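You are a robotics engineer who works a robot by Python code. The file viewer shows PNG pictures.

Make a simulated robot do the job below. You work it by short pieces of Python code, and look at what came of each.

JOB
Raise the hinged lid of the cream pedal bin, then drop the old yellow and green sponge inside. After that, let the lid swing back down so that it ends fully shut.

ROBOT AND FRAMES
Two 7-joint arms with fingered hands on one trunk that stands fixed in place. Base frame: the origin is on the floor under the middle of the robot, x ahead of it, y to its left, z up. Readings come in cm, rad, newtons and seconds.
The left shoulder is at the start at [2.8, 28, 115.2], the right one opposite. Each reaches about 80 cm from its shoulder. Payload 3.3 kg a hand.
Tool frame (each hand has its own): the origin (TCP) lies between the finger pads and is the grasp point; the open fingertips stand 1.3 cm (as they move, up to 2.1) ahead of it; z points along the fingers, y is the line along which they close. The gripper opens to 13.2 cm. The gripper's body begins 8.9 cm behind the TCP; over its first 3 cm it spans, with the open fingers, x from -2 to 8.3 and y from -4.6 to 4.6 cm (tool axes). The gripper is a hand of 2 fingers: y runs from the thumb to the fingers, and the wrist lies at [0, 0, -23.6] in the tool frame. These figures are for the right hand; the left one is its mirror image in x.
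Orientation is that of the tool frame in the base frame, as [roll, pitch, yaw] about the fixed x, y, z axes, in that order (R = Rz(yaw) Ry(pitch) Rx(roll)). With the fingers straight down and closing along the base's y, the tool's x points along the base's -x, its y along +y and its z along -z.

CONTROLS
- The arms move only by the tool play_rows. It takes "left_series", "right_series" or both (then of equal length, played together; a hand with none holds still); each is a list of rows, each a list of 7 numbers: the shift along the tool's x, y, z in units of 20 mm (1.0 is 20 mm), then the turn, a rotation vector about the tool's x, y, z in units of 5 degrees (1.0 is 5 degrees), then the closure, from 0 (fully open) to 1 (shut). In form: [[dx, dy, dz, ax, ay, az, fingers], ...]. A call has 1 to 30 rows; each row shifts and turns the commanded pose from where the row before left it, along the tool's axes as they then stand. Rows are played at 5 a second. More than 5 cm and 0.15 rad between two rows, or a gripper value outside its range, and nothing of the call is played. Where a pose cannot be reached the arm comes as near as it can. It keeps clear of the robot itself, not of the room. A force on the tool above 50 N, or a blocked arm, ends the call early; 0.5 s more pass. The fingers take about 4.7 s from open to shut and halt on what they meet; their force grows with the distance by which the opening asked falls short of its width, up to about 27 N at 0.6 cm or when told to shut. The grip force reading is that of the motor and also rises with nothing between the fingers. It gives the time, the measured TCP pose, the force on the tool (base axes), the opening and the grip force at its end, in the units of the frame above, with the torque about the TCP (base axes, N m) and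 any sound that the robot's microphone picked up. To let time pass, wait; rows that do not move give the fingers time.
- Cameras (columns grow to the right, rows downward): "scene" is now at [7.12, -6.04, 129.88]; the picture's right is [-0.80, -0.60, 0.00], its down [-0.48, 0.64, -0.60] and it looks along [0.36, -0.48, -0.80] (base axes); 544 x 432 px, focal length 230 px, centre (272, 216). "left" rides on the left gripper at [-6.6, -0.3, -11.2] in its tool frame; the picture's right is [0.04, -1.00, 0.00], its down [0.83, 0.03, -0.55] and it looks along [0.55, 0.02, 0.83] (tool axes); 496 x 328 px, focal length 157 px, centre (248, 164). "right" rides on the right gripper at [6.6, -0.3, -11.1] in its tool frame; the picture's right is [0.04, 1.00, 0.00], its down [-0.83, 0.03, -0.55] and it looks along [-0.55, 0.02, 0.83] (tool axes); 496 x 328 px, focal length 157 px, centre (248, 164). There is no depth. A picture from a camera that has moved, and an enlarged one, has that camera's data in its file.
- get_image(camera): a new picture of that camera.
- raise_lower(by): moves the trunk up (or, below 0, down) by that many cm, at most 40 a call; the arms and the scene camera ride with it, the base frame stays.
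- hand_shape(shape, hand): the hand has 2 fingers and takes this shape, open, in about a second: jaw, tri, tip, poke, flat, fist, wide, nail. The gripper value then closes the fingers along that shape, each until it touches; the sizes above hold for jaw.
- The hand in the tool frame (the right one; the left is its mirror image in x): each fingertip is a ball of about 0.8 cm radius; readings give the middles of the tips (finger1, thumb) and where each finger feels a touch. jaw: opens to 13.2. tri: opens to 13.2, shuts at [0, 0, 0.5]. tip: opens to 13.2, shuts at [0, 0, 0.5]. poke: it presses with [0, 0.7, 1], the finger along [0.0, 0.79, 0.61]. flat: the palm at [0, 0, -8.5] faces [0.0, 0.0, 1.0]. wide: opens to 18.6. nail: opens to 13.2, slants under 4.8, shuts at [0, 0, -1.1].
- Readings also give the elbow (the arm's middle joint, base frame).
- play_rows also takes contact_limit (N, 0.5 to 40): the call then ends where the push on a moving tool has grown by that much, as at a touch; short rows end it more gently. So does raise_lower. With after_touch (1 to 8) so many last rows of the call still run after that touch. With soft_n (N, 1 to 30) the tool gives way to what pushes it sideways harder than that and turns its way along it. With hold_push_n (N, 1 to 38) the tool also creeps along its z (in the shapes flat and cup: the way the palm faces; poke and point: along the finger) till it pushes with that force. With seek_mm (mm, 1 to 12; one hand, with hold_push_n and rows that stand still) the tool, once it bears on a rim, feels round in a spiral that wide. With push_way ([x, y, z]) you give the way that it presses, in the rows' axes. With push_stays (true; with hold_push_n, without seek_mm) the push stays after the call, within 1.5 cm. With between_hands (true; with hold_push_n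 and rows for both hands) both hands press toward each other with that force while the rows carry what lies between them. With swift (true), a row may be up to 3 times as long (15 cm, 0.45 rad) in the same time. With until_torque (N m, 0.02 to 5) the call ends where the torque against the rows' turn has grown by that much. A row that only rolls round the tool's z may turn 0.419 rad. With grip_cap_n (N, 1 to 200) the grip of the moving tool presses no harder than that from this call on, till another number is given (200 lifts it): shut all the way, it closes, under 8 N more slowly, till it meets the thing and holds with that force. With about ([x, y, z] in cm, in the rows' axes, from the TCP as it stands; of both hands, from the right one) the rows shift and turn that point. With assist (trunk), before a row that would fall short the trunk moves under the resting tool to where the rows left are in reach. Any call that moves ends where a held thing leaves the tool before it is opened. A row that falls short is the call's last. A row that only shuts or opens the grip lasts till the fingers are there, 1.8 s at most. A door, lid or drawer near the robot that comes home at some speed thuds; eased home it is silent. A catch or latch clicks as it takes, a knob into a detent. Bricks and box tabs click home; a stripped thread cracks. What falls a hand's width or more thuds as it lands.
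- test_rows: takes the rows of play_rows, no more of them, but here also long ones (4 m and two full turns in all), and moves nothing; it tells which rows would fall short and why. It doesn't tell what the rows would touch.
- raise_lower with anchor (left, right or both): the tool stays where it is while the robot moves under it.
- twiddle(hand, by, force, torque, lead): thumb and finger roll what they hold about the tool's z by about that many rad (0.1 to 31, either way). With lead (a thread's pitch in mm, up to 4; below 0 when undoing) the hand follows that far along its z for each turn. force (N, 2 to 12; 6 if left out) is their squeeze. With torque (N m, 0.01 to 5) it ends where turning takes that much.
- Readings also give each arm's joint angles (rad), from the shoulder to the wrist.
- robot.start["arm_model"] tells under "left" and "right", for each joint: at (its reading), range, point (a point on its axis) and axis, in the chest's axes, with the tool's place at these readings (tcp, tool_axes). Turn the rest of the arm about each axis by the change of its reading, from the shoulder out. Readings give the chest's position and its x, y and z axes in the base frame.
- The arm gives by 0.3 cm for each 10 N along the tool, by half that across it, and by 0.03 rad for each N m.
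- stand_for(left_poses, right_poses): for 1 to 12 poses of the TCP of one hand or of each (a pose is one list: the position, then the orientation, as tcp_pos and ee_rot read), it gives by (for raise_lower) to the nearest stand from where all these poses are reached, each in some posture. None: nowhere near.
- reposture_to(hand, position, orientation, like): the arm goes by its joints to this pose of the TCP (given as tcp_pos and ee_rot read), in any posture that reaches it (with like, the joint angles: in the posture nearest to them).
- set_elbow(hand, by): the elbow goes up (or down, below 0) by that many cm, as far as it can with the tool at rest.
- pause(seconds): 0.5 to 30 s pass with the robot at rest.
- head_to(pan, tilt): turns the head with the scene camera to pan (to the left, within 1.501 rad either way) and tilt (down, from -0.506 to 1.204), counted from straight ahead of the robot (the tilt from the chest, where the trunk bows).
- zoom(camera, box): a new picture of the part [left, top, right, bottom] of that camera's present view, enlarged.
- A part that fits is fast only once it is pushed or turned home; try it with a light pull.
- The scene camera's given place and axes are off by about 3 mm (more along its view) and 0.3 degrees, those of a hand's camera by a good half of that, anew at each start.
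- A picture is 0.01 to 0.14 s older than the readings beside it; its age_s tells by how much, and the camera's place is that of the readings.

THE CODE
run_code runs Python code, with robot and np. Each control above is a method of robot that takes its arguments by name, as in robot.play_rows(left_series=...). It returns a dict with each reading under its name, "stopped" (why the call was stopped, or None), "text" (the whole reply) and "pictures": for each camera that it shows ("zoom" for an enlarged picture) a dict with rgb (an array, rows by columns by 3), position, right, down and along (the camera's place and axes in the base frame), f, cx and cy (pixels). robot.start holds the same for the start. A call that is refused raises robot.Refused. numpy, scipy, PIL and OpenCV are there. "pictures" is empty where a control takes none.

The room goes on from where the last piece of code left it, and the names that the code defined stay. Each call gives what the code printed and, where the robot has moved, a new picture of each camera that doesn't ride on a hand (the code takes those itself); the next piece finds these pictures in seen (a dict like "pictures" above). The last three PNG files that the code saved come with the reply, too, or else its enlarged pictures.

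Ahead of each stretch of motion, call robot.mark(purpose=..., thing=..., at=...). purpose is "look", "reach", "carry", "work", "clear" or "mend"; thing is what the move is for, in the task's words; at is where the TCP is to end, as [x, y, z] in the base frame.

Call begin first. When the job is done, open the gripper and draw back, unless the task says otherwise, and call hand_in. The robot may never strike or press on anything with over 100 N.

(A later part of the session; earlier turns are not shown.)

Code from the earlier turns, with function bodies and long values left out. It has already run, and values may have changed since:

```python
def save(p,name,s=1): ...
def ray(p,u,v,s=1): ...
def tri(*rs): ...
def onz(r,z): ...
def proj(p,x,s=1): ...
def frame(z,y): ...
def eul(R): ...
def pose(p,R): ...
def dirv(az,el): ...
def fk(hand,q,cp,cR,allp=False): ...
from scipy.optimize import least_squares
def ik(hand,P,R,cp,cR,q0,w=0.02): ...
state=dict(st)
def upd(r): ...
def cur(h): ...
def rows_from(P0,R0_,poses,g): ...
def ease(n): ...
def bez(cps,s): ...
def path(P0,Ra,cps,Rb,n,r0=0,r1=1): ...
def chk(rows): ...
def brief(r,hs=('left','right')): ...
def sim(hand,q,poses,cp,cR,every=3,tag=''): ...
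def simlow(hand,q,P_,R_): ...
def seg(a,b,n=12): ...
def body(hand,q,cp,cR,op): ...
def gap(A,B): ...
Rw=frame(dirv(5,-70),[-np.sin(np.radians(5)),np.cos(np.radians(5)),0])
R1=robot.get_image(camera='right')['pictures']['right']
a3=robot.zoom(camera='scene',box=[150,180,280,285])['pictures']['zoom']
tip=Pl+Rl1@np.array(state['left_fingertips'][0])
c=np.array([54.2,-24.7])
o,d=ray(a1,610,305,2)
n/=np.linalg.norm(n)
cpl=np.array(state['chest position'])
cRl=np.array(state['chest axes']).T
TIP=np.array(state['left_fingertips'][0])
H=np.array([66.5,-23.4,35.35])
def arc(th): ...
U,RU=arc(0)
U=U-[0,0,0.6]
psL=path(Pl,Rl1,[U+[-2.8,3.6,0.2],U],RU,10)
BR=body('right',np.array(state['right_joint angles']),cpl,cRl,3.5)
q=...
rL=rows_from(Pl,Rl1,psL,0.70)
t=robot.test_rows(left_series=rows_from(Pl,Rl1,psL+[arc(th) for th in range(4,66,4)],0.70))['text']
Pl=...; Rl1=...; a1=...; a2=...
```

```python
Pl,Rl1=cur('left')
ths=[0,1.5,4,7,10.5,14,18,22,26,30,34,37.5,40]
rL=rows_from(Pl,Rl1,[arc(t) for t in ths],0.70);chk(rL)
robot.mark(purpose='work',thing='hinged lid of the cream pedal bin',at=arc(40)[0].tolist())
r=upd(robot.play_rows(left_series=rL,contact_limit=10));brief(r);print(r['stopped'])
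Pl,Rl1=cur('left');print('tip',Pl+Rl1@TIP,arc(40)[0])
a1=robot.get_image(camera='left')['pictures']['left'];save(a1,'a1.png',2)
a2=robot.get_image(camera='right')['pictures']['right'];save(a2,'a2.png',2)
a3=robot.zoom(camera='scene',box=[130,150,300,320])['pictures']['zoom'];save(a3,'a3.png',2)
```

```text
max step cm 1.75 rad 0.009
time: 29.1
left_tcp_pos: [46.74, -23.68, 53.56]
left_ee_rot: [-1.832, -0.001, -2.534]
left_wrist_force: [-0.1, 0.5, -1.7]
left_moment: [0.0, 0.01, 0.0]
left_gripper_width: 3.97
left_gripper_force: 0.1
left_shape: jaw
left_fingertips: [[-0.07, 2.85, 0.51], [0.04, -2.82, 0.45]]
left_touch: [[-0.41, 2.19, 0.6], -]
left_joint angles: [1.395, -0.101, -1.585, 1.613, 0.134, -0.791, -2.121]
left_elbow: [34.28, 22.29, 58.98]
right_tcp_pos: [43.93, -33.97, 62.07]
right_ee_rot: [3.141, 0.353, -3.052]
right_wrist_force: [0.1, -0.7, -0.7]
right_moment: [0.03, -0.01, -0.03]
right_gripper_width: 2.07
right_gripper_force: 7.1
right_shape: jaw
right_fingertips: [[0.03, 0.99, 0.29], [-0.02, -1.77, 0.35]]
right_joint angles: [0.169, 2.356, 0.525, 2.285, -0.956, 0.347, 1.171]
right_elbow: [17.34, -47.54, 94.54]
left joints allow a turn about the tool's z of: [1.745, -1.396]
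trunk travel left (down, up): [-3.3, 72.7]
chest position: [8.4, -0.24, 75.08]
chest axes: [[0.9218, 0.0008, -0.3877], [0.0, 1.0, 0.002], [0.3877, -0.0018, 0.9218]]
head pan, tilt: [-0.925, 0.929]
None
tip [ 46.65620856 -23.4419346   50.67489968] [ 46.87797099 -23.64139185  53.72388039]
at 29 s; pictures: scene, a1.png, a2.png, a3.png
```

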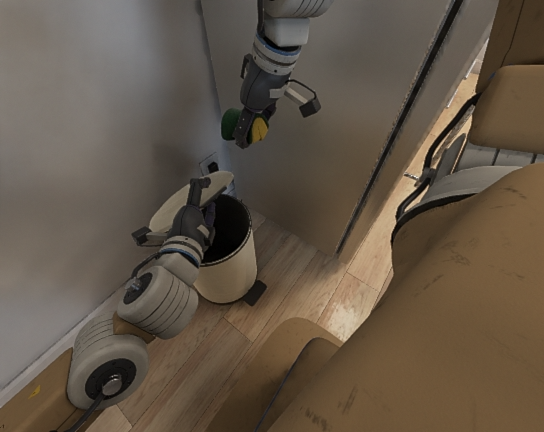

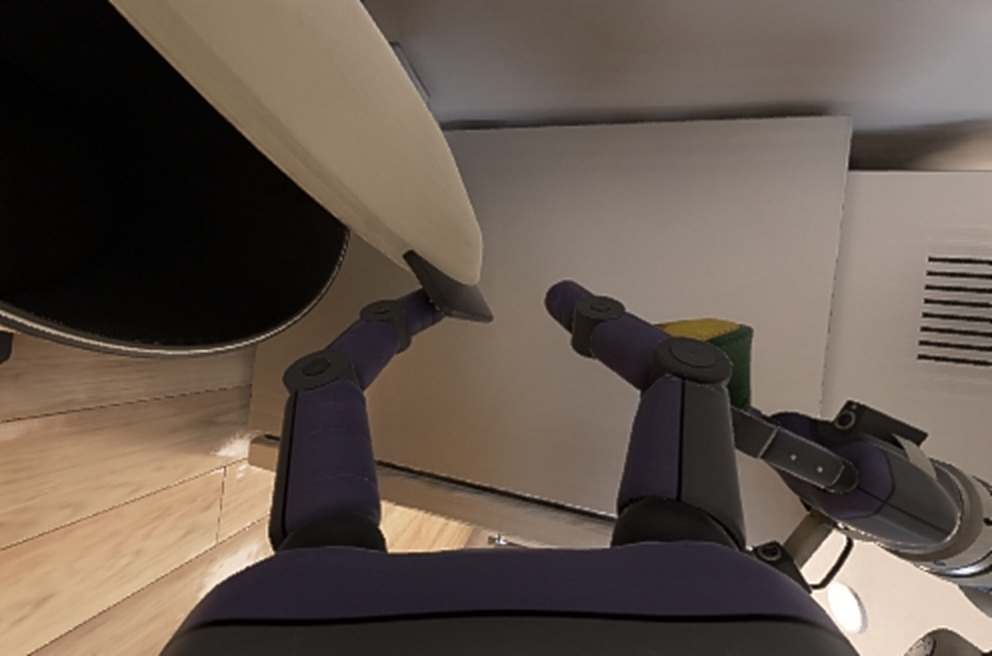

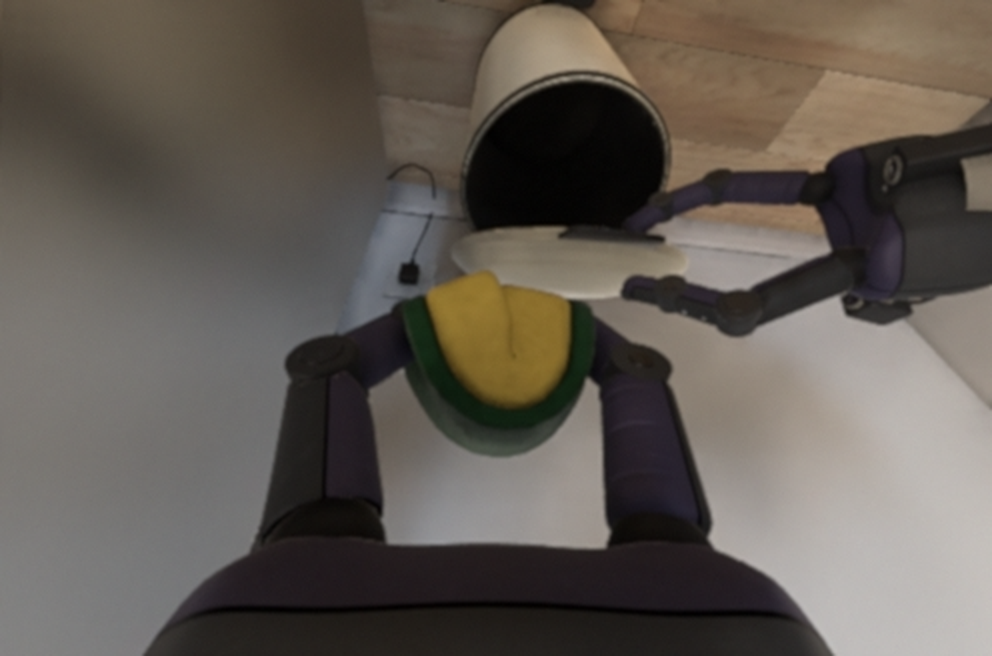

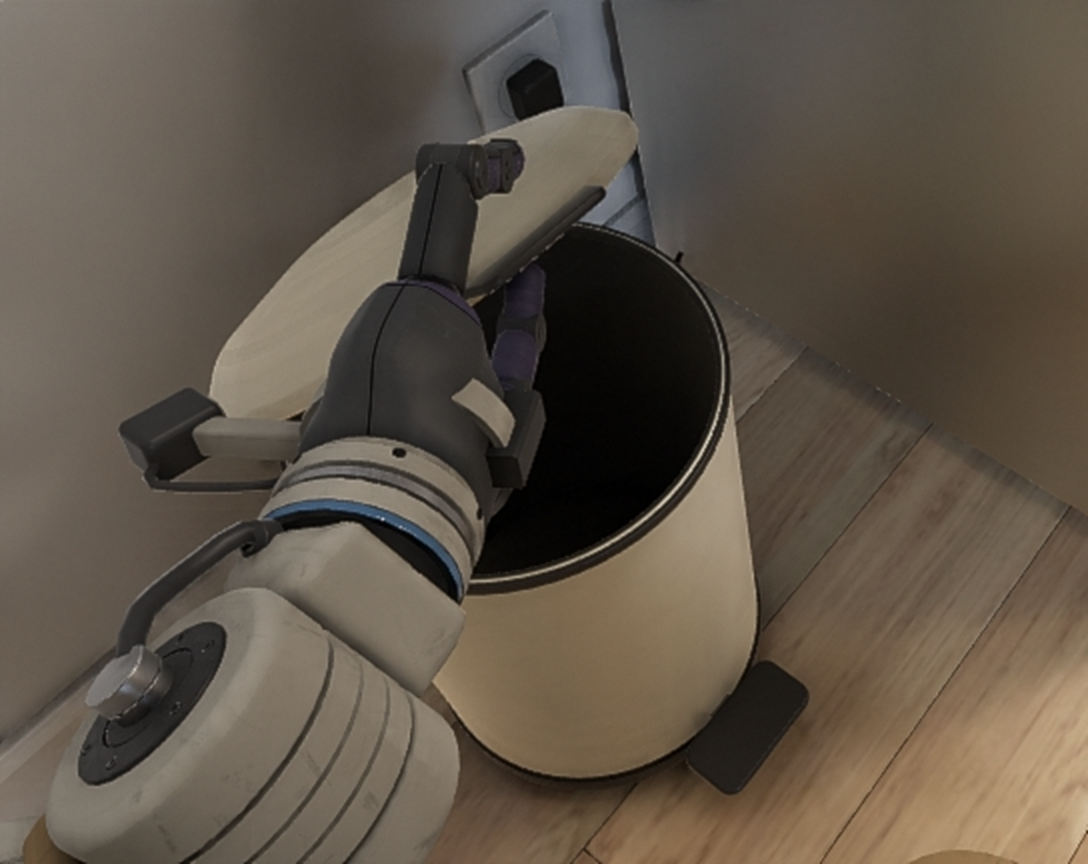

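```python
e1=tri(ray(a1,494,321,2),ray(a2,558,238,2));e2=tri(ray(a1,449,316,2),ray(a2,668,240,2));print(e1,e2)
for e in (e1[0],e2[0],Pl+Rl1@TIP):
    d=e-H;print(np.hypot(d[0],d[2]).round(2),np.degrees(np.arctan2(d[2],-d[0])).round(1))
ql,_,_=ik('left',*arc(66),cpl,cRl,np.array(state['left_joint angles']));BL=body('left',ql,cpl,cRl,2.8)
def lidpts(th):
    t=np.radians(th);o=[]
    for a in np.linspace(0,2*np.pi,60): o.append((12.2+12.3*np.cos(a),-24.8+12.3*np.sin(a)))
    for y in np.linspace(-28.5,-21.3,8): o.append((26.5,y))
    o=np.array(o);return np.column_stack([66.5-o[:,0]*np.cos(t),o[:,1],35.35+o[:,0]*np.sin(t)]),np.full(len(o),0.3)
P,R=cur('right')
for az,el,D in ((5,-62,[52.5,-26,36]),(10,-60,[53,-25.5,35]),(10,-64,[52.5,-26,34])):
    Rd=frame(dirv(az,el),[-np.sin(np.radians(az)),np.cos(np.radians(az)),0]);D=np.array(D,float)
    psR=path(P,R,[D-14*Rd[:,2],D],Rd,14,0,0.7)
    q=np.array(state['right_joint angles']);gs=[]
    for p_,r_ in psR:
        q,e,m=ik('right',p_,r_,cpl,cRl,q);B=body('right',q,cpl,cRl,3.5);gs.append((gap(B,BL),gap(B,lidpts(66)),(B[0][:,1]-B[1]).min(),m,-e))
    print(az,el,q.round(2),np.min(gs,axis=0).round(2),'camera low',(D+Rd@[8.3,0,-8.9]).round(1))
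```

```text
(array([ 46.8 , -29.46,  52.37]), [0.25, 0.25]) (array([ 46.33, -21.86,  52.38]), [0.1, 0.1])
26.03 40.8
26.4 40.2
25.07 37.7
5 -62 [-1.    2.57  0.77  1.93 -0.64 -0.53  1.1 ] [  6.5    7.9  -53.08   0.    -0.  ] camera low [ 41. -27.  40.]
10 -60 [-1.02  2.57  0.7   1.91 -0.49 -0.55  0.95] [  7.2    8.4  -53.15   0.    -0.  ] camera low [ 41.5 -27.5  38.6]
10 -64 [-1.04  2.57  0.73  1.86 -0.54 -0.46  0.95] [  6.9    7.9  -53.12   0.    -0.  ] camera low [ 41.3 -28.   38.4]
at 29 s; pictures: none, as the robot has not moved
```

```python
Pl,Rl1=cur('left')
rL=rows_from(Pl,Rl1,[arc(t) for t in (43,47,51,55,59,63,66)],0.70);chk(rL)
robot.mark(purpose='work',thing='hinged lid of the cream pedal bin',at=arc(66)[0].tolist())
r=upd(robot.play_rows(left_series=rL,contact_limit=4));brief(r);print(r['stopped'])
a1=robot.get_image(camera='left')['pictures']['left'];save(a1,'a1.png',2)
a2=robot.get_image(camera='right')['pictures']['right'];save(a2,'a2.png',2)
a3=robot.zoom(camera='scene',box=[110,130,300,320])['pictures']['zoom'];save(a3,'a3.png',2)
P,R=cur('right')
Rd=frame(dirv(6,-62),[-np.sin(np.radians(6)),np.cos(np.radians(6)),0]);D=np.array([53.3,-25.3,35.5])
psR=path(P,R,[D-14*Rd[:,2],D],Rd,15,0,0.7);rR=rows_from(P,R,psR,1);chk(rR)
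print(robot.test_rows(right_series=rR)['text'])
```

```text
max step cm 1.74 rad 0.009
time: 34.1
left_tcp_pos: [55.49, -23.46, 61.01]
left_ee_rot: [-1.783, -0.003, -2.535]
left_wrist_force: [-1.2, -0.3, -0.4]
left_moment: [0.01, -0.01, 0.0]
left_gripper_width: 3.97
left_gripper_force: 0.0
left_shape: jaw
left_fingertips: [[-0.07, 2.85, 0.51], [0.04, -2.82, 0.45]]
left_touch: [[-0.42, 2.64, 1.25], -]
left_joint angles: [1.545, -0.12, -1.339, 1.403, -0.154, -0.592, -1.986]
left_elbow: [36.33, 21.4, 63.22]
right_tcp_pos: [43.93, -33.97, 62.07]
right_ee_rot: [3.141, 0.353, -3.052]
right_wrist_force: [-0.3, -0.8, -0.4]
right_moment: [0.01, 0.0, 0.03]
right_gripper_width: 2.07
right_gripper_force: 7.6
right_shape: jaw
right_fingertips: [[0.03, 0.99, 0.29], [-0.02, -1.77, 0.35]]
right_joint angles: [0.169, 2.356, 0.525, 2.285, -0.956, 0.347, 1.171]
right_elbow: [16.93, -47.72, 95.2]
left joints allow a turn about the tool's z of: [1.92, -1.222]
trunk travel left (down, up): [-3.3, 72.7]
chest position: [8.42, -0.24, 75.08]
chest axes: [[0.9217, 0.0008, -0.3879], [0.0, 1.0, 0.002], [0.3879, -0.0018, 0.9217]]
head pan, tilt: [-0.925, 0.929]
None
max step cm 2.84 rad 0.019
every row is in reach
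right fingertips at the last pose, as now bent (base frame): [[53.4, -24.4, 35.3], [53.6, -27.2, 35.3]]
at 34 s; pictures: scene, a1.png, a2.png, a3.png
```

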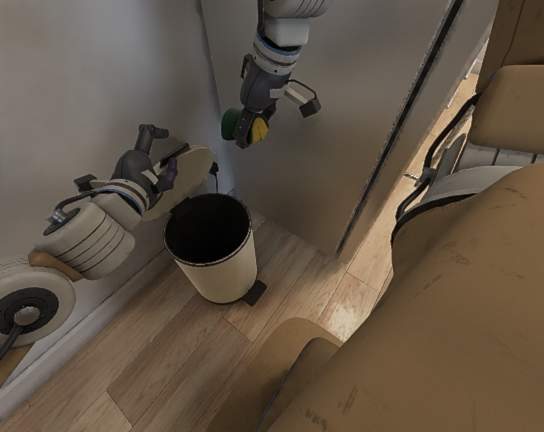

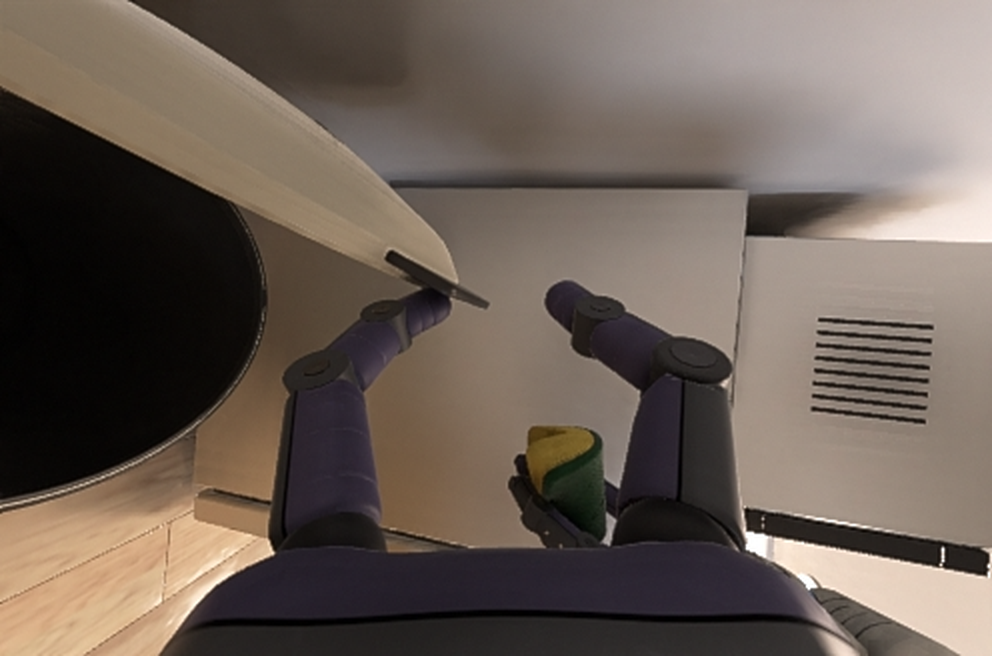

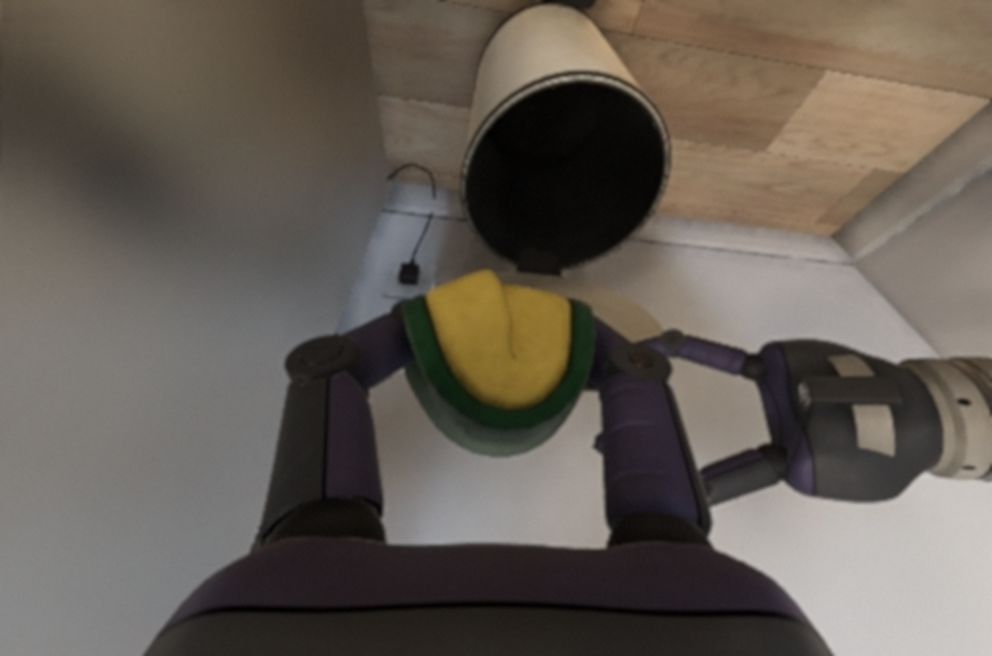

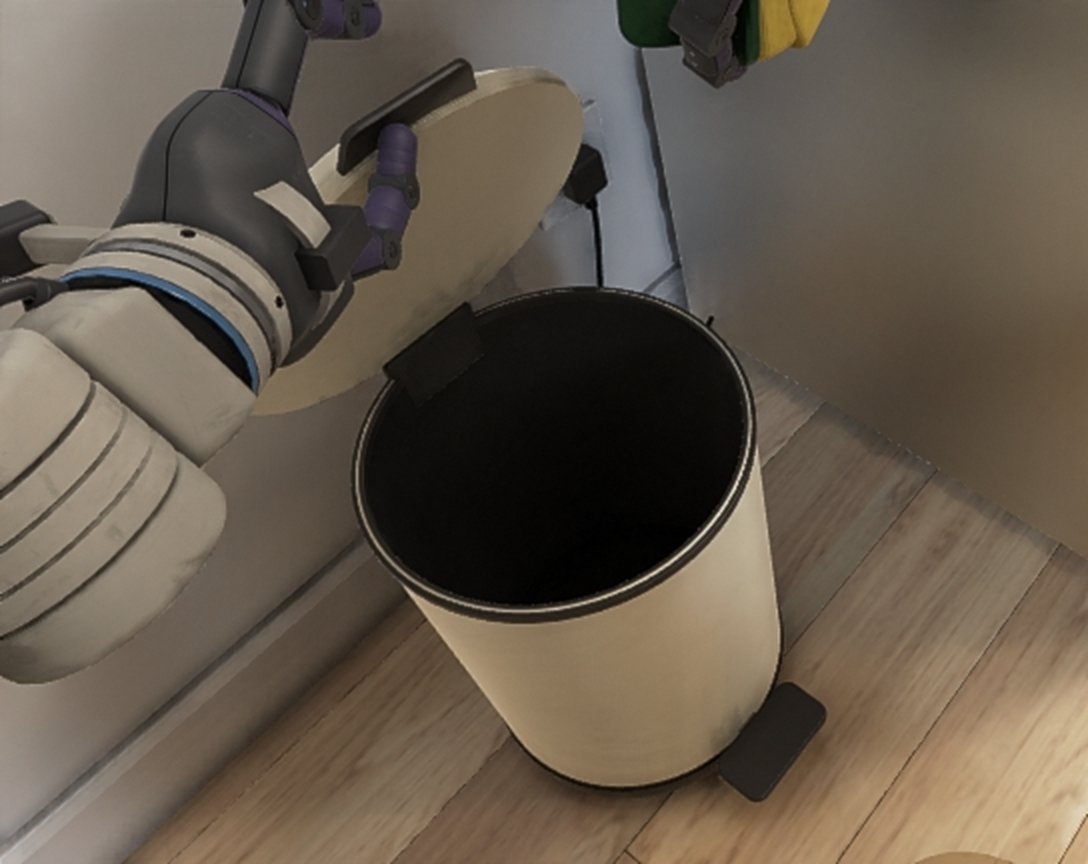

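```python
robot.mark(purpose='carry',thing='old yellow and green sponge',at=D.tolist())
r=upd(robot.play_rows(right_series=rR));brief(r);print(r['stopped'])
a1=robot.get_image(camera='left')['pictures']['left'];save(a1,'a1.png',2)
a2=robot.get_image(camera='right')['pictures']['right'];save(a2,'a2.png',2)
a3=robot.zoom(camera='scene',box=[110,130,300,320])['pictures']['zoom'];save(a3,'a3.png',2)
```

```text
time: 37.5
left_tcp_pos: [55.53, -23.45, 61.02]
left_ee_rot: [-1.78, -0.004, -2.531]
left_wrist_force: [-0.1, 0.6, -0.4]
left_moment: [0.01, -0.02, -0.02]
left_gripper_width: 4.0
left_gripper_force: 0.0
left_shape: jaw
left_fingertips: [[-0.07, 2.85, 0.51], [0.04, -2.82, 0.45]]
left_touch: [[-0.55, 2.5, 1.06], -]
left_joint angles: [1.545, -0.12, -1.339, 1.403, -0.154, -0.593, -1.984]
left_elbow: [36.33, 21.4, 63.22]
right_tcp_pos: [53.18, -25.44, 35.4]
right_ee_rot: [-3.141, 0.484, -3.039]
right_wrist_force: [0.9, 0.8, -0.3]
right_moment: [0.0, -0.01, 0.01]
right_gripper_width: 2.07
right_gripper_force: 7.2
right_shape: jaw
right_fingertips: [[0.03, 0.99, 0.29], [-0.02, -1.77, 0.35]]
right_joint angles: [-1.035, 2.559, 0.82, 1.901, -0.667, -0.529, 1.065]
right_elbow: [35.33, -42.34, 75.86]
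right joints allow a turn about the tool's z of: [1.92, -4.014]
trunk travel left (down, up): [-3.3, 72.7]
chest position: [8.54, -0.06, 75.01]
chest axes: [[0.9215, 0.0006, -0.3885], [0.0, 1.0, 0.0016], [0.3885, -0.0015, 0.9215]]
head pan, tilt: [-0.925, 0.929]
None
at 37 s; pictures: scene, a1.png, a2.png, a3.png
```

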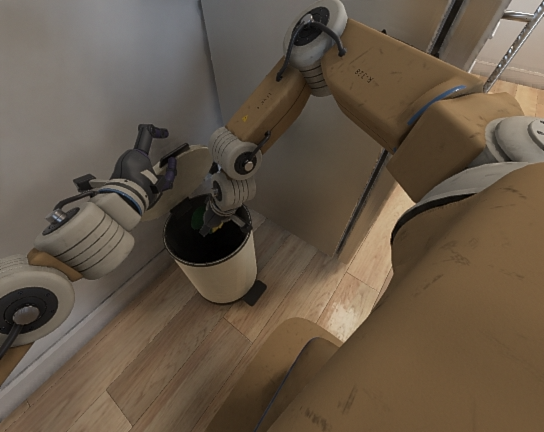

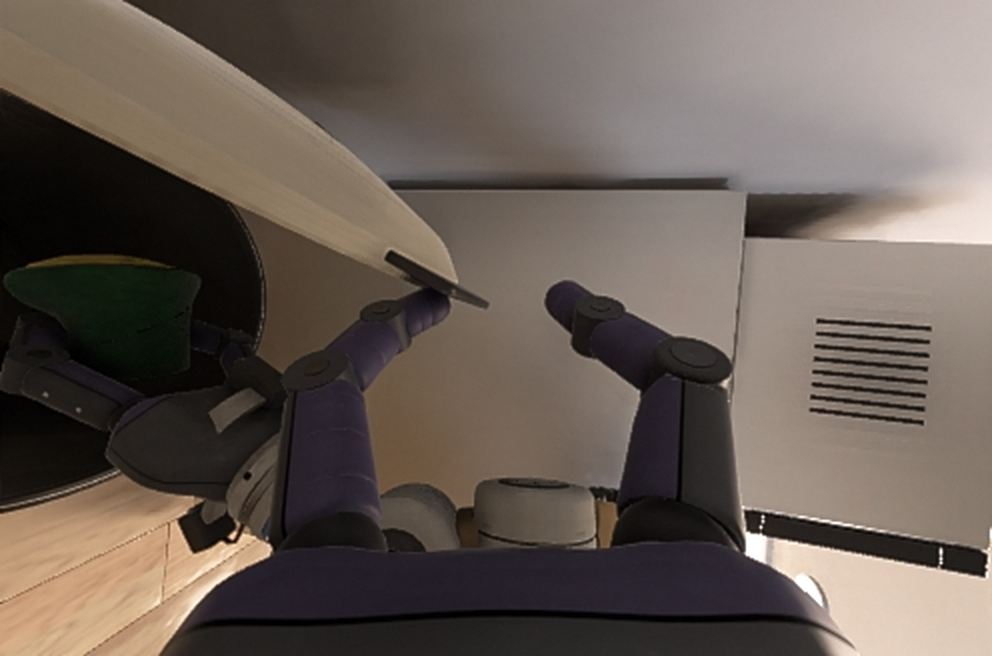

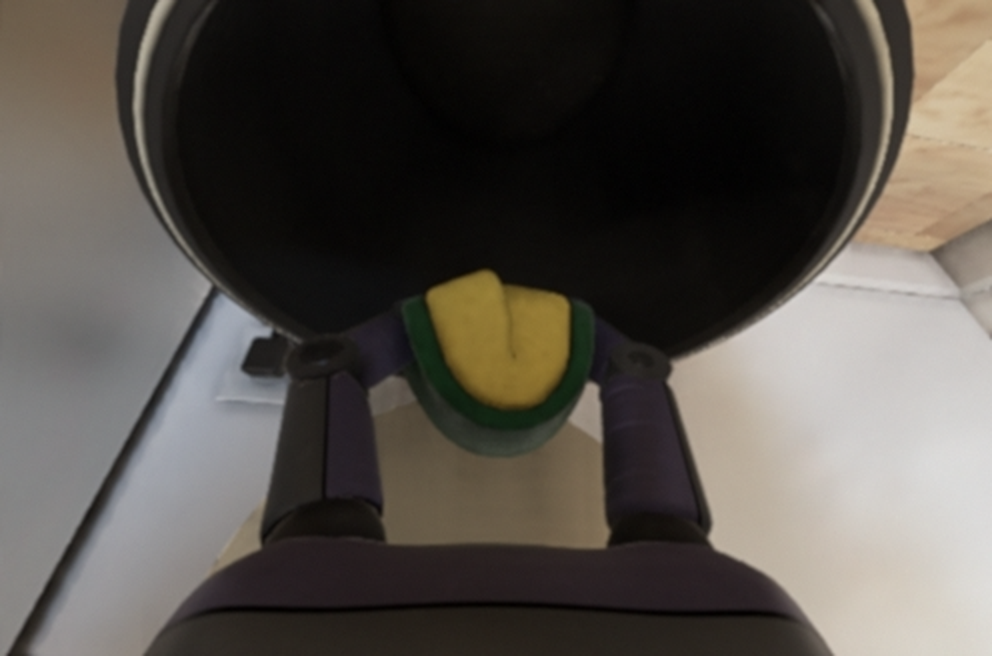

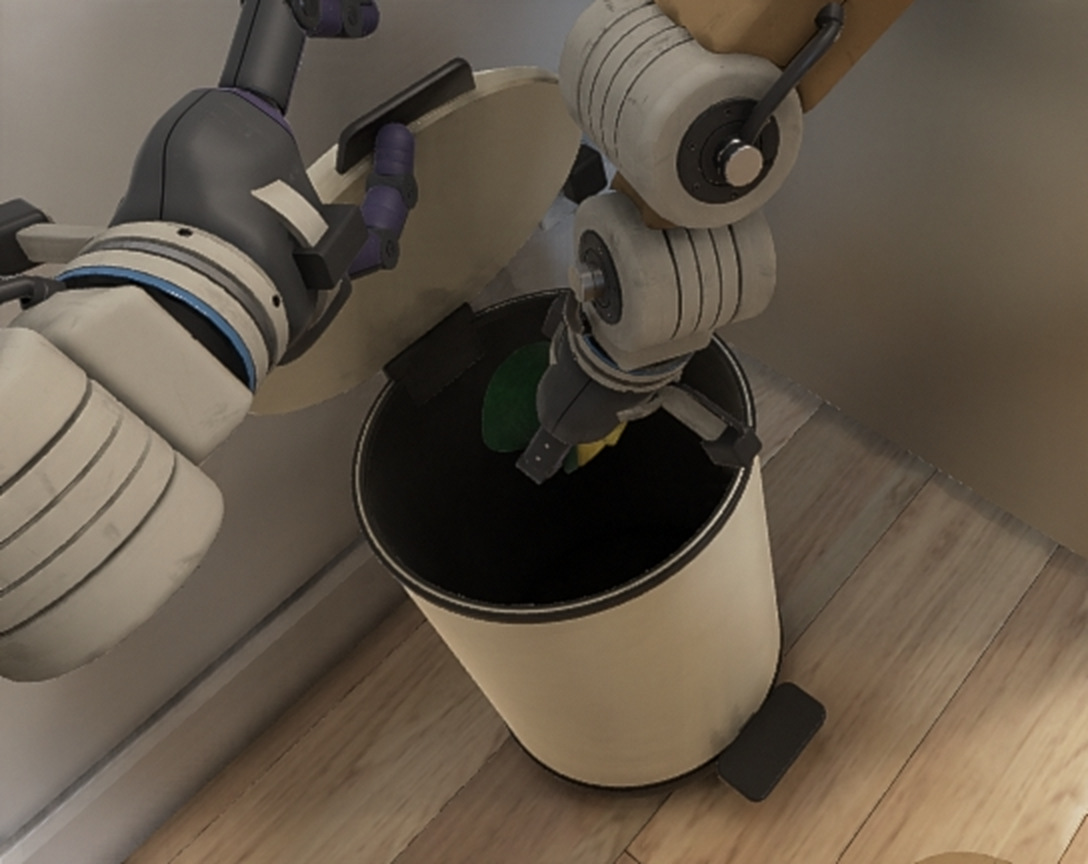

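```python
robot.mark(purpose='clear',thing='old yellow and green sponge',at=cur('right')[0].tolist())
r=upd(robot.play_rows(right_series=[[0,0,0,0,0,0,0.0]]*2));brief(r);print(r['stopped'])
a2=robot.get_image(camera='right')['pictures']['right'];save(a2,'a2.png',2)
a3=robot.zoom(camera='scene',box=[110,130,300,320])['pictures']['zoom'];save(a3,'a3.png',2)
```

```text
time: 38.8
left_tcp_pos: [55.53, -23.45, 61.06]
left_ee_rot: [-1.78, -0.004, -2.531]
left_wrist_force: [-0.1, 1.2, -0.1]
left_mean force: [-0.33, -0.09, -0.13]
left_moment: [0.03, 0.03, 0.01]
left_gripper_width: 4.0
left_gripper_force: 0.1
left_shape: jaw
left_fingertips: [[-0.07, 2.85, 0.51], [0.04, -2.82, 0.45]]
left_touch: [[-0.48, 2.48, 1.1], -]
left_joint angles: [1.545, -0.12, -1.339, 1.405, -0.155, -0.593, -1.984]
left_elbow: [36.33, 21.4, 63.22]
right_tcp_pos: [53.18, -25.42, 35.44]
right_ee_rot: [-3.141, 0.486, -3.039]
right_wrist_force: [0.1, 0.4, 0.3]
right_mean force: [0.05, -0.24, 0.02]
right_moment: [-0.03, -0.02, -0.03]
right_gripper_width: 13.19
right_gripper_force: 0.0
right_shape: jaw
right_fingertips: [[0.05, 7.39, 0.54], [0.02, -7.5, 0.53]]
right_joint angles: [-1.035, 2.559, 0.82, 1.902, -0.665, -0.531, 1.065]
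right_elbow: [35.23, -42.33, 76.17]
right joints allow a turn about the tool's z of: [1.92, -4.014]
trunk travel left (down, up): [-3.3, 72.7]
chest position: [8.54, -0.06, 75.01]
chest axes: [[0.9215, 0.0006, -0.3884], [0.0, 1.0, 0.0016], [0.3884, -0.0014, 0.9215]]
head pan, tilt: [-0.925, 0.929]
heard: thud
None
at 39 s; pictures: scene, a2.png, a3.png
```

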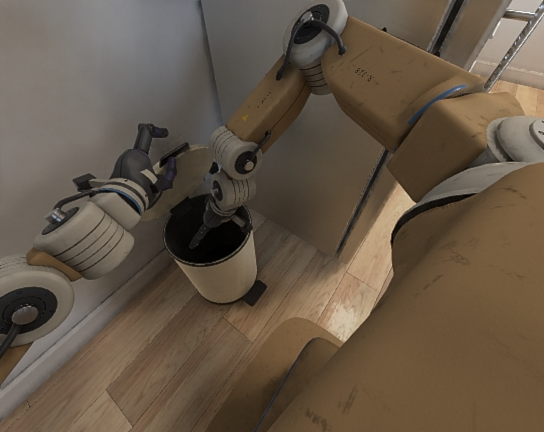

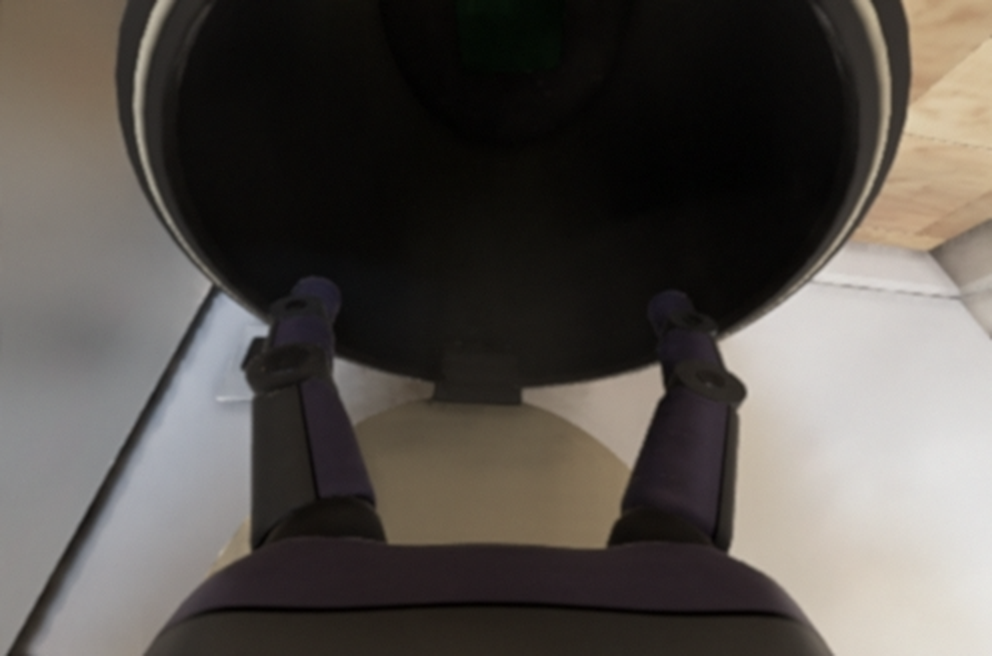

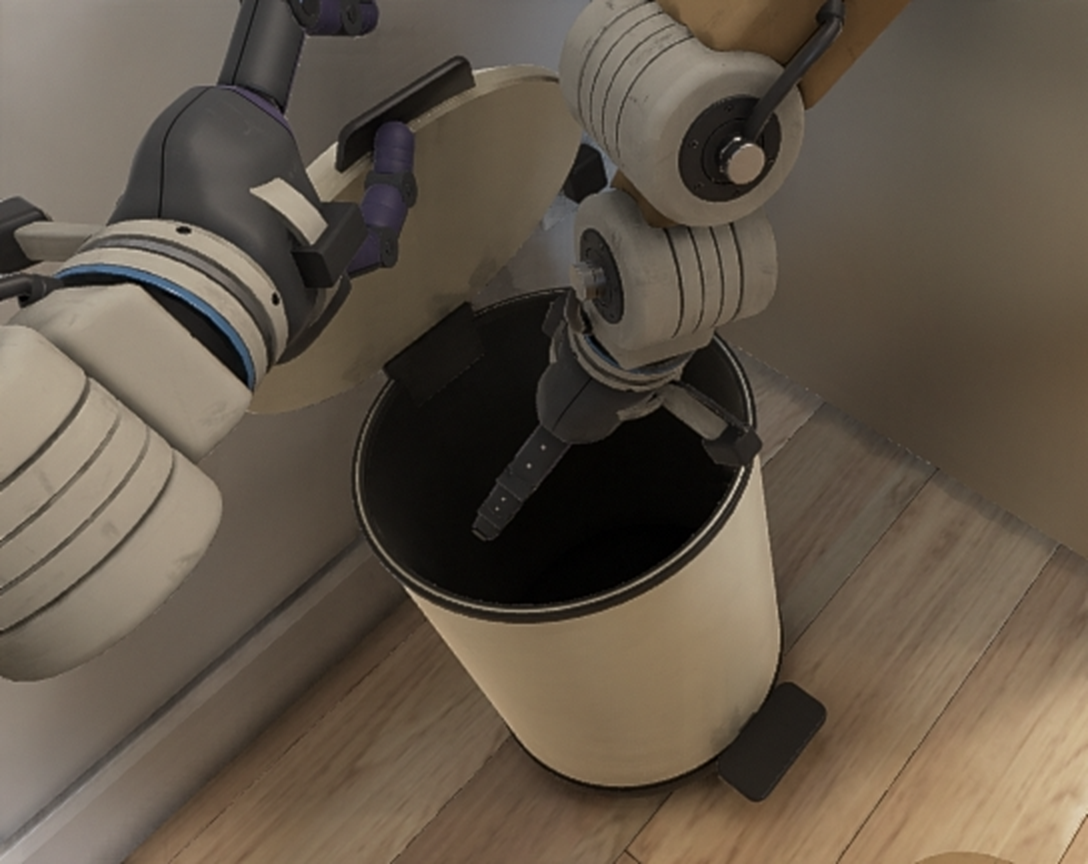

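```python
P,R=cur('right');W2=np.array([43.5,-34,68.])
psR=path(P,R,[P-16*R[:,2],W2],Rw,15,0.2,1)
BL=body('left',np.array(state['left_joint angles']),cpl,cRl,2.8)
q=np.array(state['right_joint angles']);gs=[]
for p_,r_ in psR:
    q,e,m=ik('right',p_,r_,cpl,cRl,q);B=body('right',q,cpl,cRl,7.4);gs.append((gap(B,BL),gap(B,lidpts(66)),(B[0][:,1]-B[1]).min(),m,-e))
g=np.min(gs,axis=0).round(2);print(g)
ql=np.array(state['left_joint angles']);g2=[]
for th in range(66,0,-6):
    ql,_,_=ik('left',*arc(th),cpl,cRl,ql);g2.append(min(gap(B,body('left',ql,cpl,cRl,2.8)),gap(B,lidpts(th))))
print(g2)
rR=rows_from(P,R,psR,0);chk(rR);t=robot.test_rows(right_series=rR)['text'];print(t)
if 'every row is in reach' in t and min(g[:2])>3 and min(g2)>4:
    robot.mark(purpose='clear',thing='old yellow and green sponge',at=W2.tolist())
    r=upd(robot.play_rows(right_series=rR));brief(r);print(r['stopped'])
    a2=robot.get_image(camera='right')['pictures']['right'];save(a2,'a2.png',2)
```

```text
[ 5.300e+00  7.400e+00 -5.503e+01  1.000e-02 -0.000e+00]
[np.float64(9.9), np.float64(8.4), np.float64(7.5), np.float64(7.3), np.float64(8.1), np.float64(9.5), np.float64(11.4), np.float64(13.6), np.float64(16.0), np.float64(18.5), np.float64(21.0)]
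max step cm 3.37 rad 0.016
every row is in reach
right fingertips at the last pose, as now bent (base frame): [[43.0, -26.6, 67.6], [44.3, -41.4, 67.6]]
time: 42.2
left_tcp_pos: [55.53, -23.45, 61.04]
left_ee_rot: [-1.78, -0.004, -2.531]
left_wrist_force: [-0.8, -0.3, 0.2]
left_moment: [0.02, -0.01, -0.02]
left_gripper_width: 4.0
left_gripper_force: 0.1
left_shape: jaw
left_fingertips: [[-0.07, 2.85, 0.51], [0.04, -2.82, 0.45]]
left_touch: [[-0.46, 2.59, 1.2], -]
left_joint angles: [1.543, -0.12, -1.34, 1.4, -0.152, -0.588, -1.986]
left_elbow: [36.34, 21.6, 63.64]
right_tcp_pos: [43.62, -33.96, 68.13]
right_ee_rot: [-3.141, 0.356, -3.054]
right_wrist_force: [0.4, 0.0, -0.3]
right_moment: [0.0, -0.01, 0.02]
right_gripper_width: 13.19
right_gripper_force: 0.0
right_shape: jaw
right_fingertips: [[0.05, 7.39, 0.54], [0.02, -7.5, 0.53]]
right_joint angles: [0.169, 2.302, 0.787, 2.166, -1.227, 0.524, 1.087]
right_elbow: [16.4, -48.12, 94.56]
right joints allow a turn about the tool's z of: [1.92, -4.014]
trunk travel left (down, up): [-3.3, 72.7]
chest position: [8.27, -0.12, 75.25]
chest axes: [[0.9222, 0.0007, -0.3866], [0.0, 1.0, 0.0019], [0.3866, -0.0017, 0.9222]]
head pan, tilt: [-0.925, 0.929]
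None
at 42 s; pictures: scene, a2.png
```

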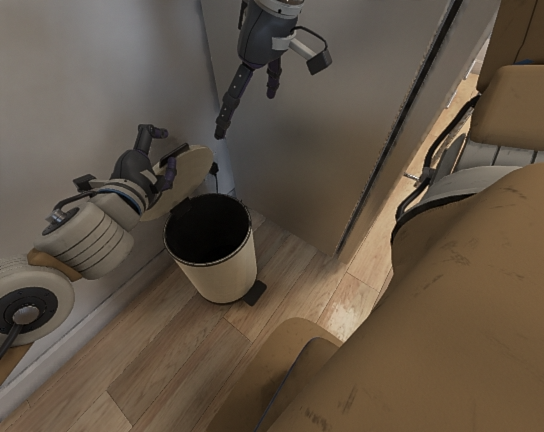

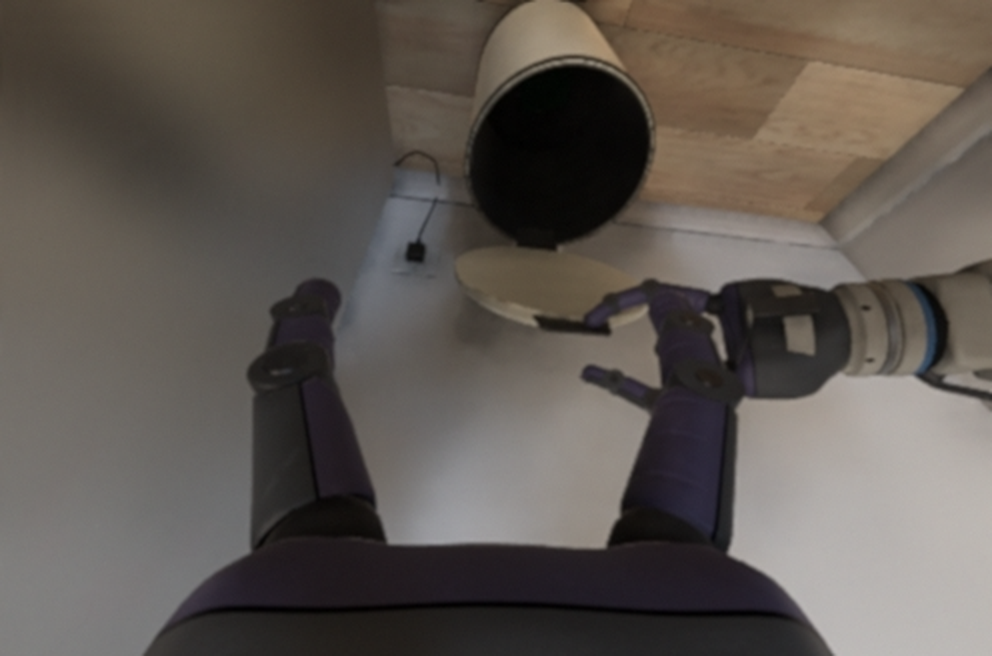

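```python
Pl,Rl1=cur('left')
ths=66+(-1.4-66)*ease(28)
psL=[(arc(t)[0]+[np.interp(t,[4,12],[-0.2,0]),0,0],arc(t)[1]) for t in ths]
rL=rows_from(Pl,Rl1,psL,0.70);chk(rL)
robot.mark(purpose='work',thing='hinged lid of the cream pedal bin',at=psL[-1][0].tolist())
r=upd(robot.play_rows(left_series=rL));brief(r,['left']);print(r['stopped'])
a1=robot.zoom(camera='left',box=[150,90,320,200])['pictures']['zoom'];save(a1,'a1.png',2)
a3=robot.zoom(camera='scene',box=[130,170,300,320])['pictures']['zoom'];save(a3,'a3.png',2)
```

```text
max step cm 1.5 rad 0.008
time: 48.0
left_tcp_pos: [41.51, -23.8, 36.53]
left_ee_rot: [-1.916, 0.006, -2.551]
left_wrist_force: [0.0, 0.6, 0.5]
left_moment: [0.02, 0.03, -0.03]
left_gripper_width: 3.85
left_gripper_force: 0.1
left_shape: jaw
left_fingertips: [[0.02, 2.56, 0.46], [0.04, -2.82, 0.45]]
left_joint angles: [1.134, -0.19, -1.915, 1.241, 0.456, -0.546, -2.22]
left_elbow: [28.05, 20.12, 53.33]
left joints allow a turn about the tool's z of: [0.873, -1.222]
trunk travel left (down, up): [-3.3, 72.7]
chest position: [8.24, -0.13, 75.21]
chest axes: [[0.9222, 0.0008, -0.3866], [0.0, 1.0, 0.002], [0.3866, -0.0019, 0.9222]]
head pan, tilt: [-0.925, 0.929]
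heard: thud
None
at 48 s; pictures: scene, a1.png, a3.png
```

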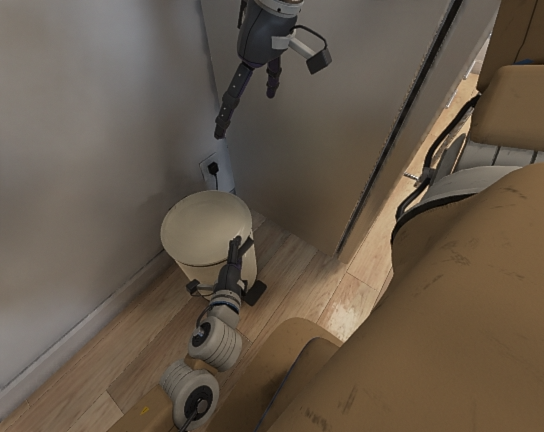

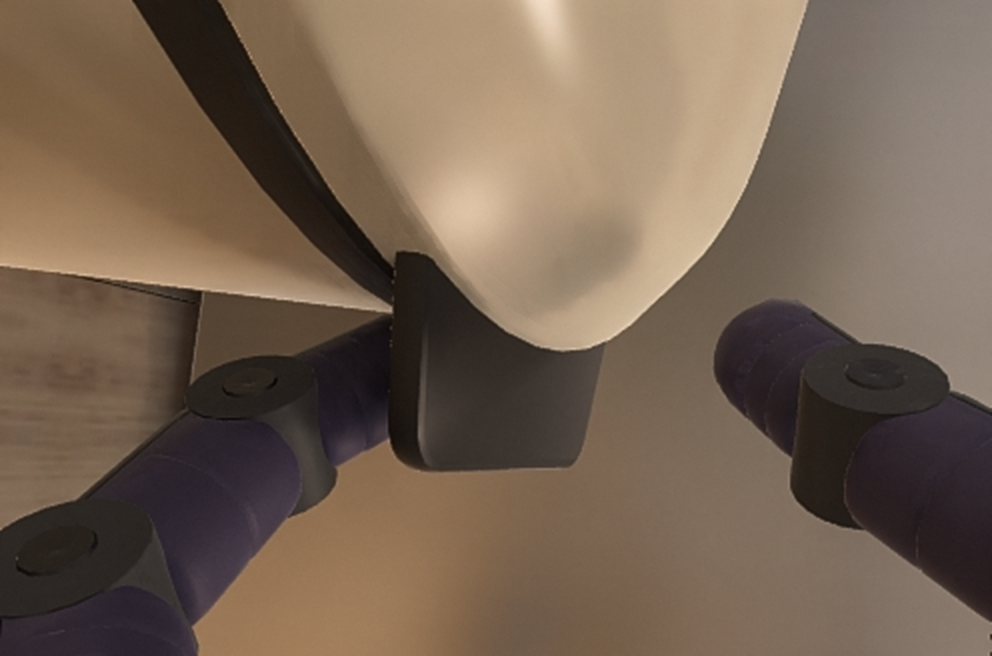

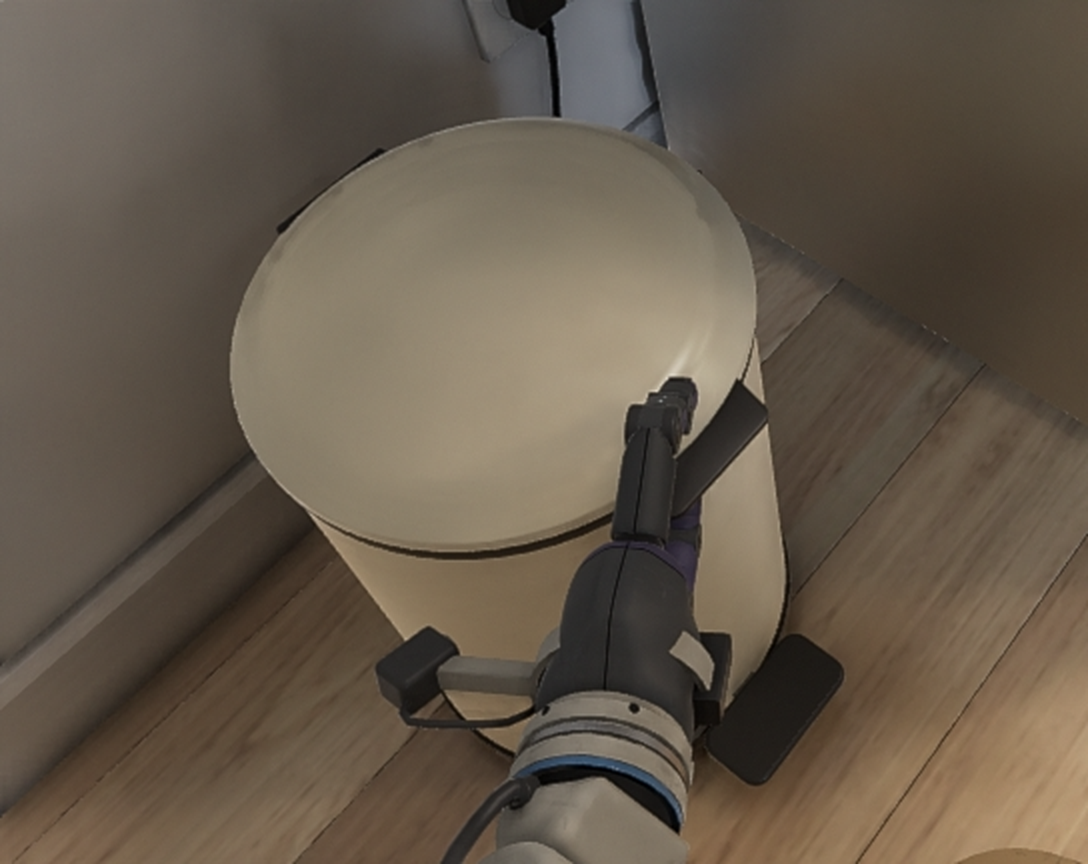

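```python
Pl,Rl1=cur('left');E=np.array([36.5,-7,47.])
psL=path(Pl,Rl1,[Pl+[-5,6.5,-0.5],E],Rl1,12)
rL=rows_from(Pl,Rl1,psL,np.linspace(0.66,0,12));chk(rL);t=robot.test_rows(left_series=rL)['text'];print(t)
if 'every row is in reach' in t:
    robot.mark(purpose='clear',thing='hinged lid of the cream pedal bin',at=E.tolist())
    r=upd(robot.play_rows(left_series=rL));brief(r,['left']);print(r['stopped'])
a1=robot.zoom(camera='left',box=[120,20,300,140])['pictures']['zoom'];save(a1,'a1.png',2)
a3=robot.zoom(camera='scene',box=[150,180,280,285])['pictures']['zoom'];save(a3,'a3.png',2)
for x in ([42.62,-21.17,35.79],[40.05,-21.76,35.8],[40.06,-28.33,35.79]): print(proj(a1,x,2).round(0))
```

```text
max step cm 2.52 rad 0.0
every row is in reach
left fingertips at the last pose, as now bent (base frame): [[36.2, -6.7, 44.6], [37.2, -8.3, 49.7]]
time: 51.1
left_tcp_pos: [36.32, -7.08, 47.26]
left_ee_rot: [-1.92, 0.002, -2.552]
left_wrist_force: [0.5, 0.1, 0.3]
left_moment: [0.05, 0.0, 0.0]
left_gripper_width: 13.15
left_gripper_force: 0.0
left_shape: jaw
left_fingertips: [[0.01, 7.45, 0.42], [0.01, -7.43, 0.49]]
left_joint angles: [1.377, 0.295, -2.171, 2.258, 0.983, -0.88, -2.662]
left_elbow: [32.64, 34.1, 57.28]
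left joints allow a turn about the tool's z of: [0.349, -5.76]
trunk travel left (down, up): [-3.3, 72.7]
chest position: [8.43, -0.21, 75.17]
chest axes: [[0.9221, 0.0004, -0.387], [0.0, 1.0, 0.0011], [0.387, -0.001, 0.9221]]
head pan, tilt: [-0.925, 0.929]
None
[544. 546.]
[542. 624.]
[617. 655.]
at 51 s; pictures: scene, a1.png, a3.png
```

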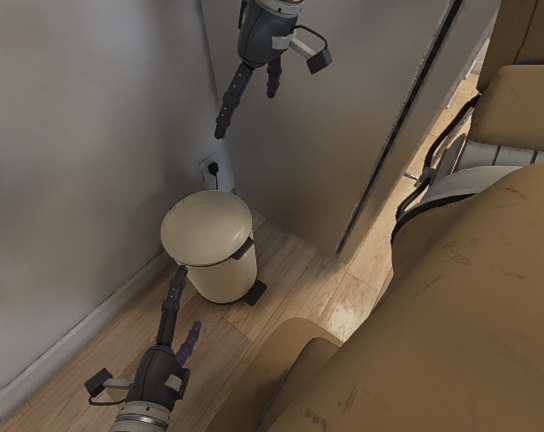

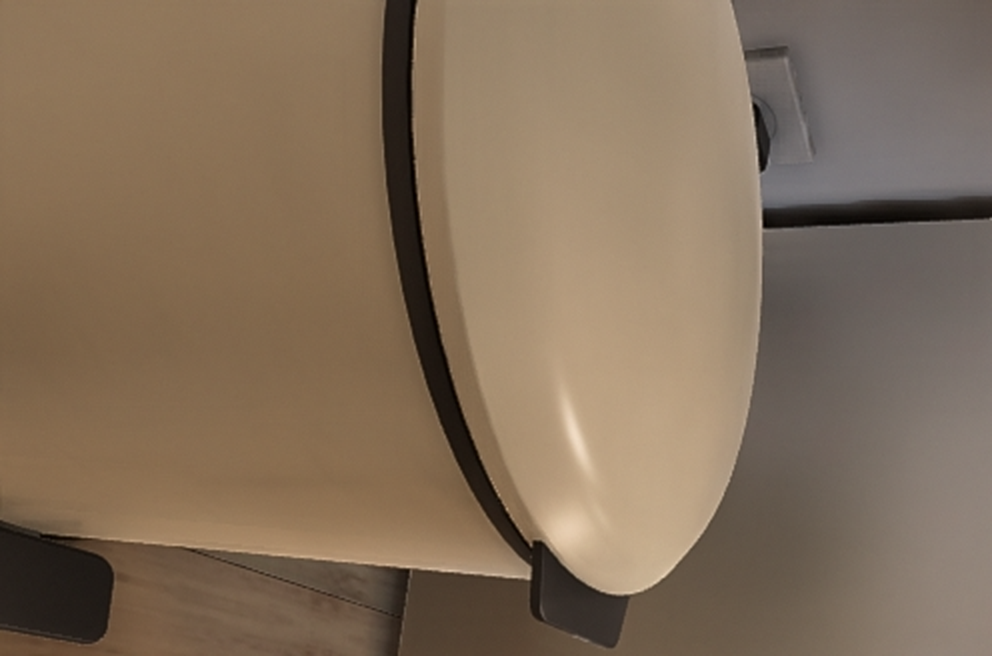

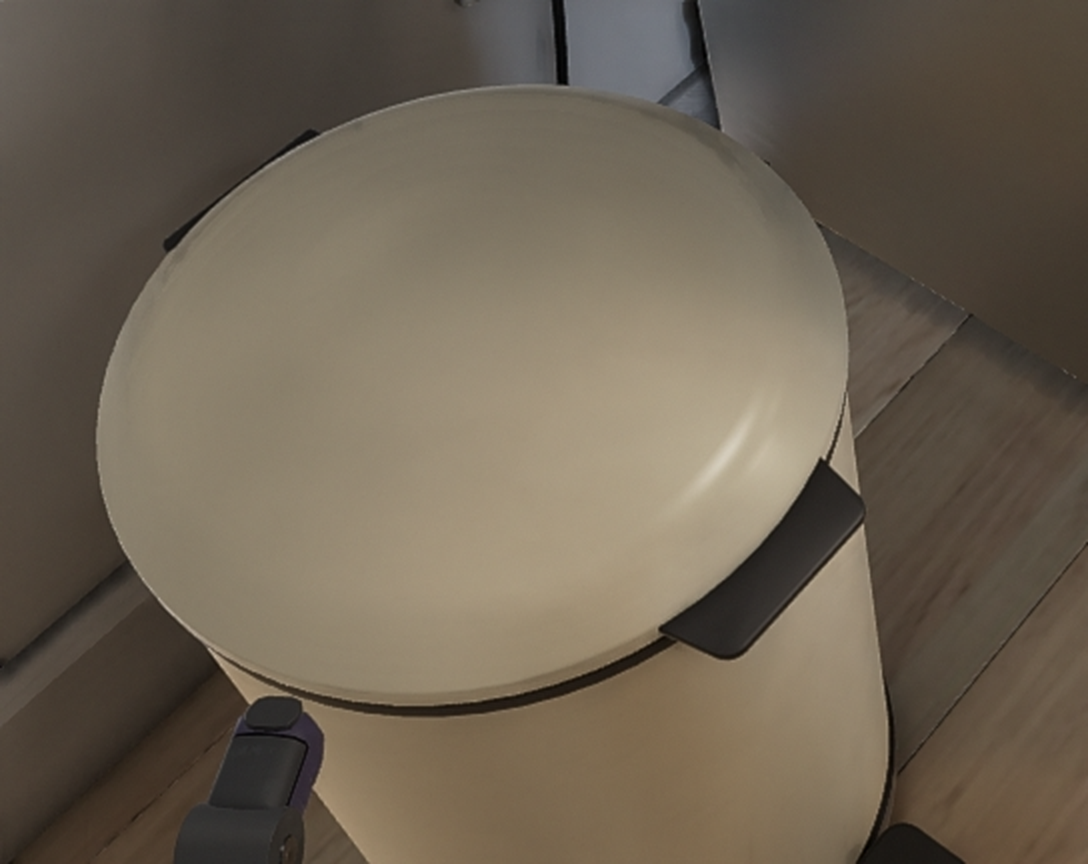

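Request:
hand_in()

```text
Handed in.
```

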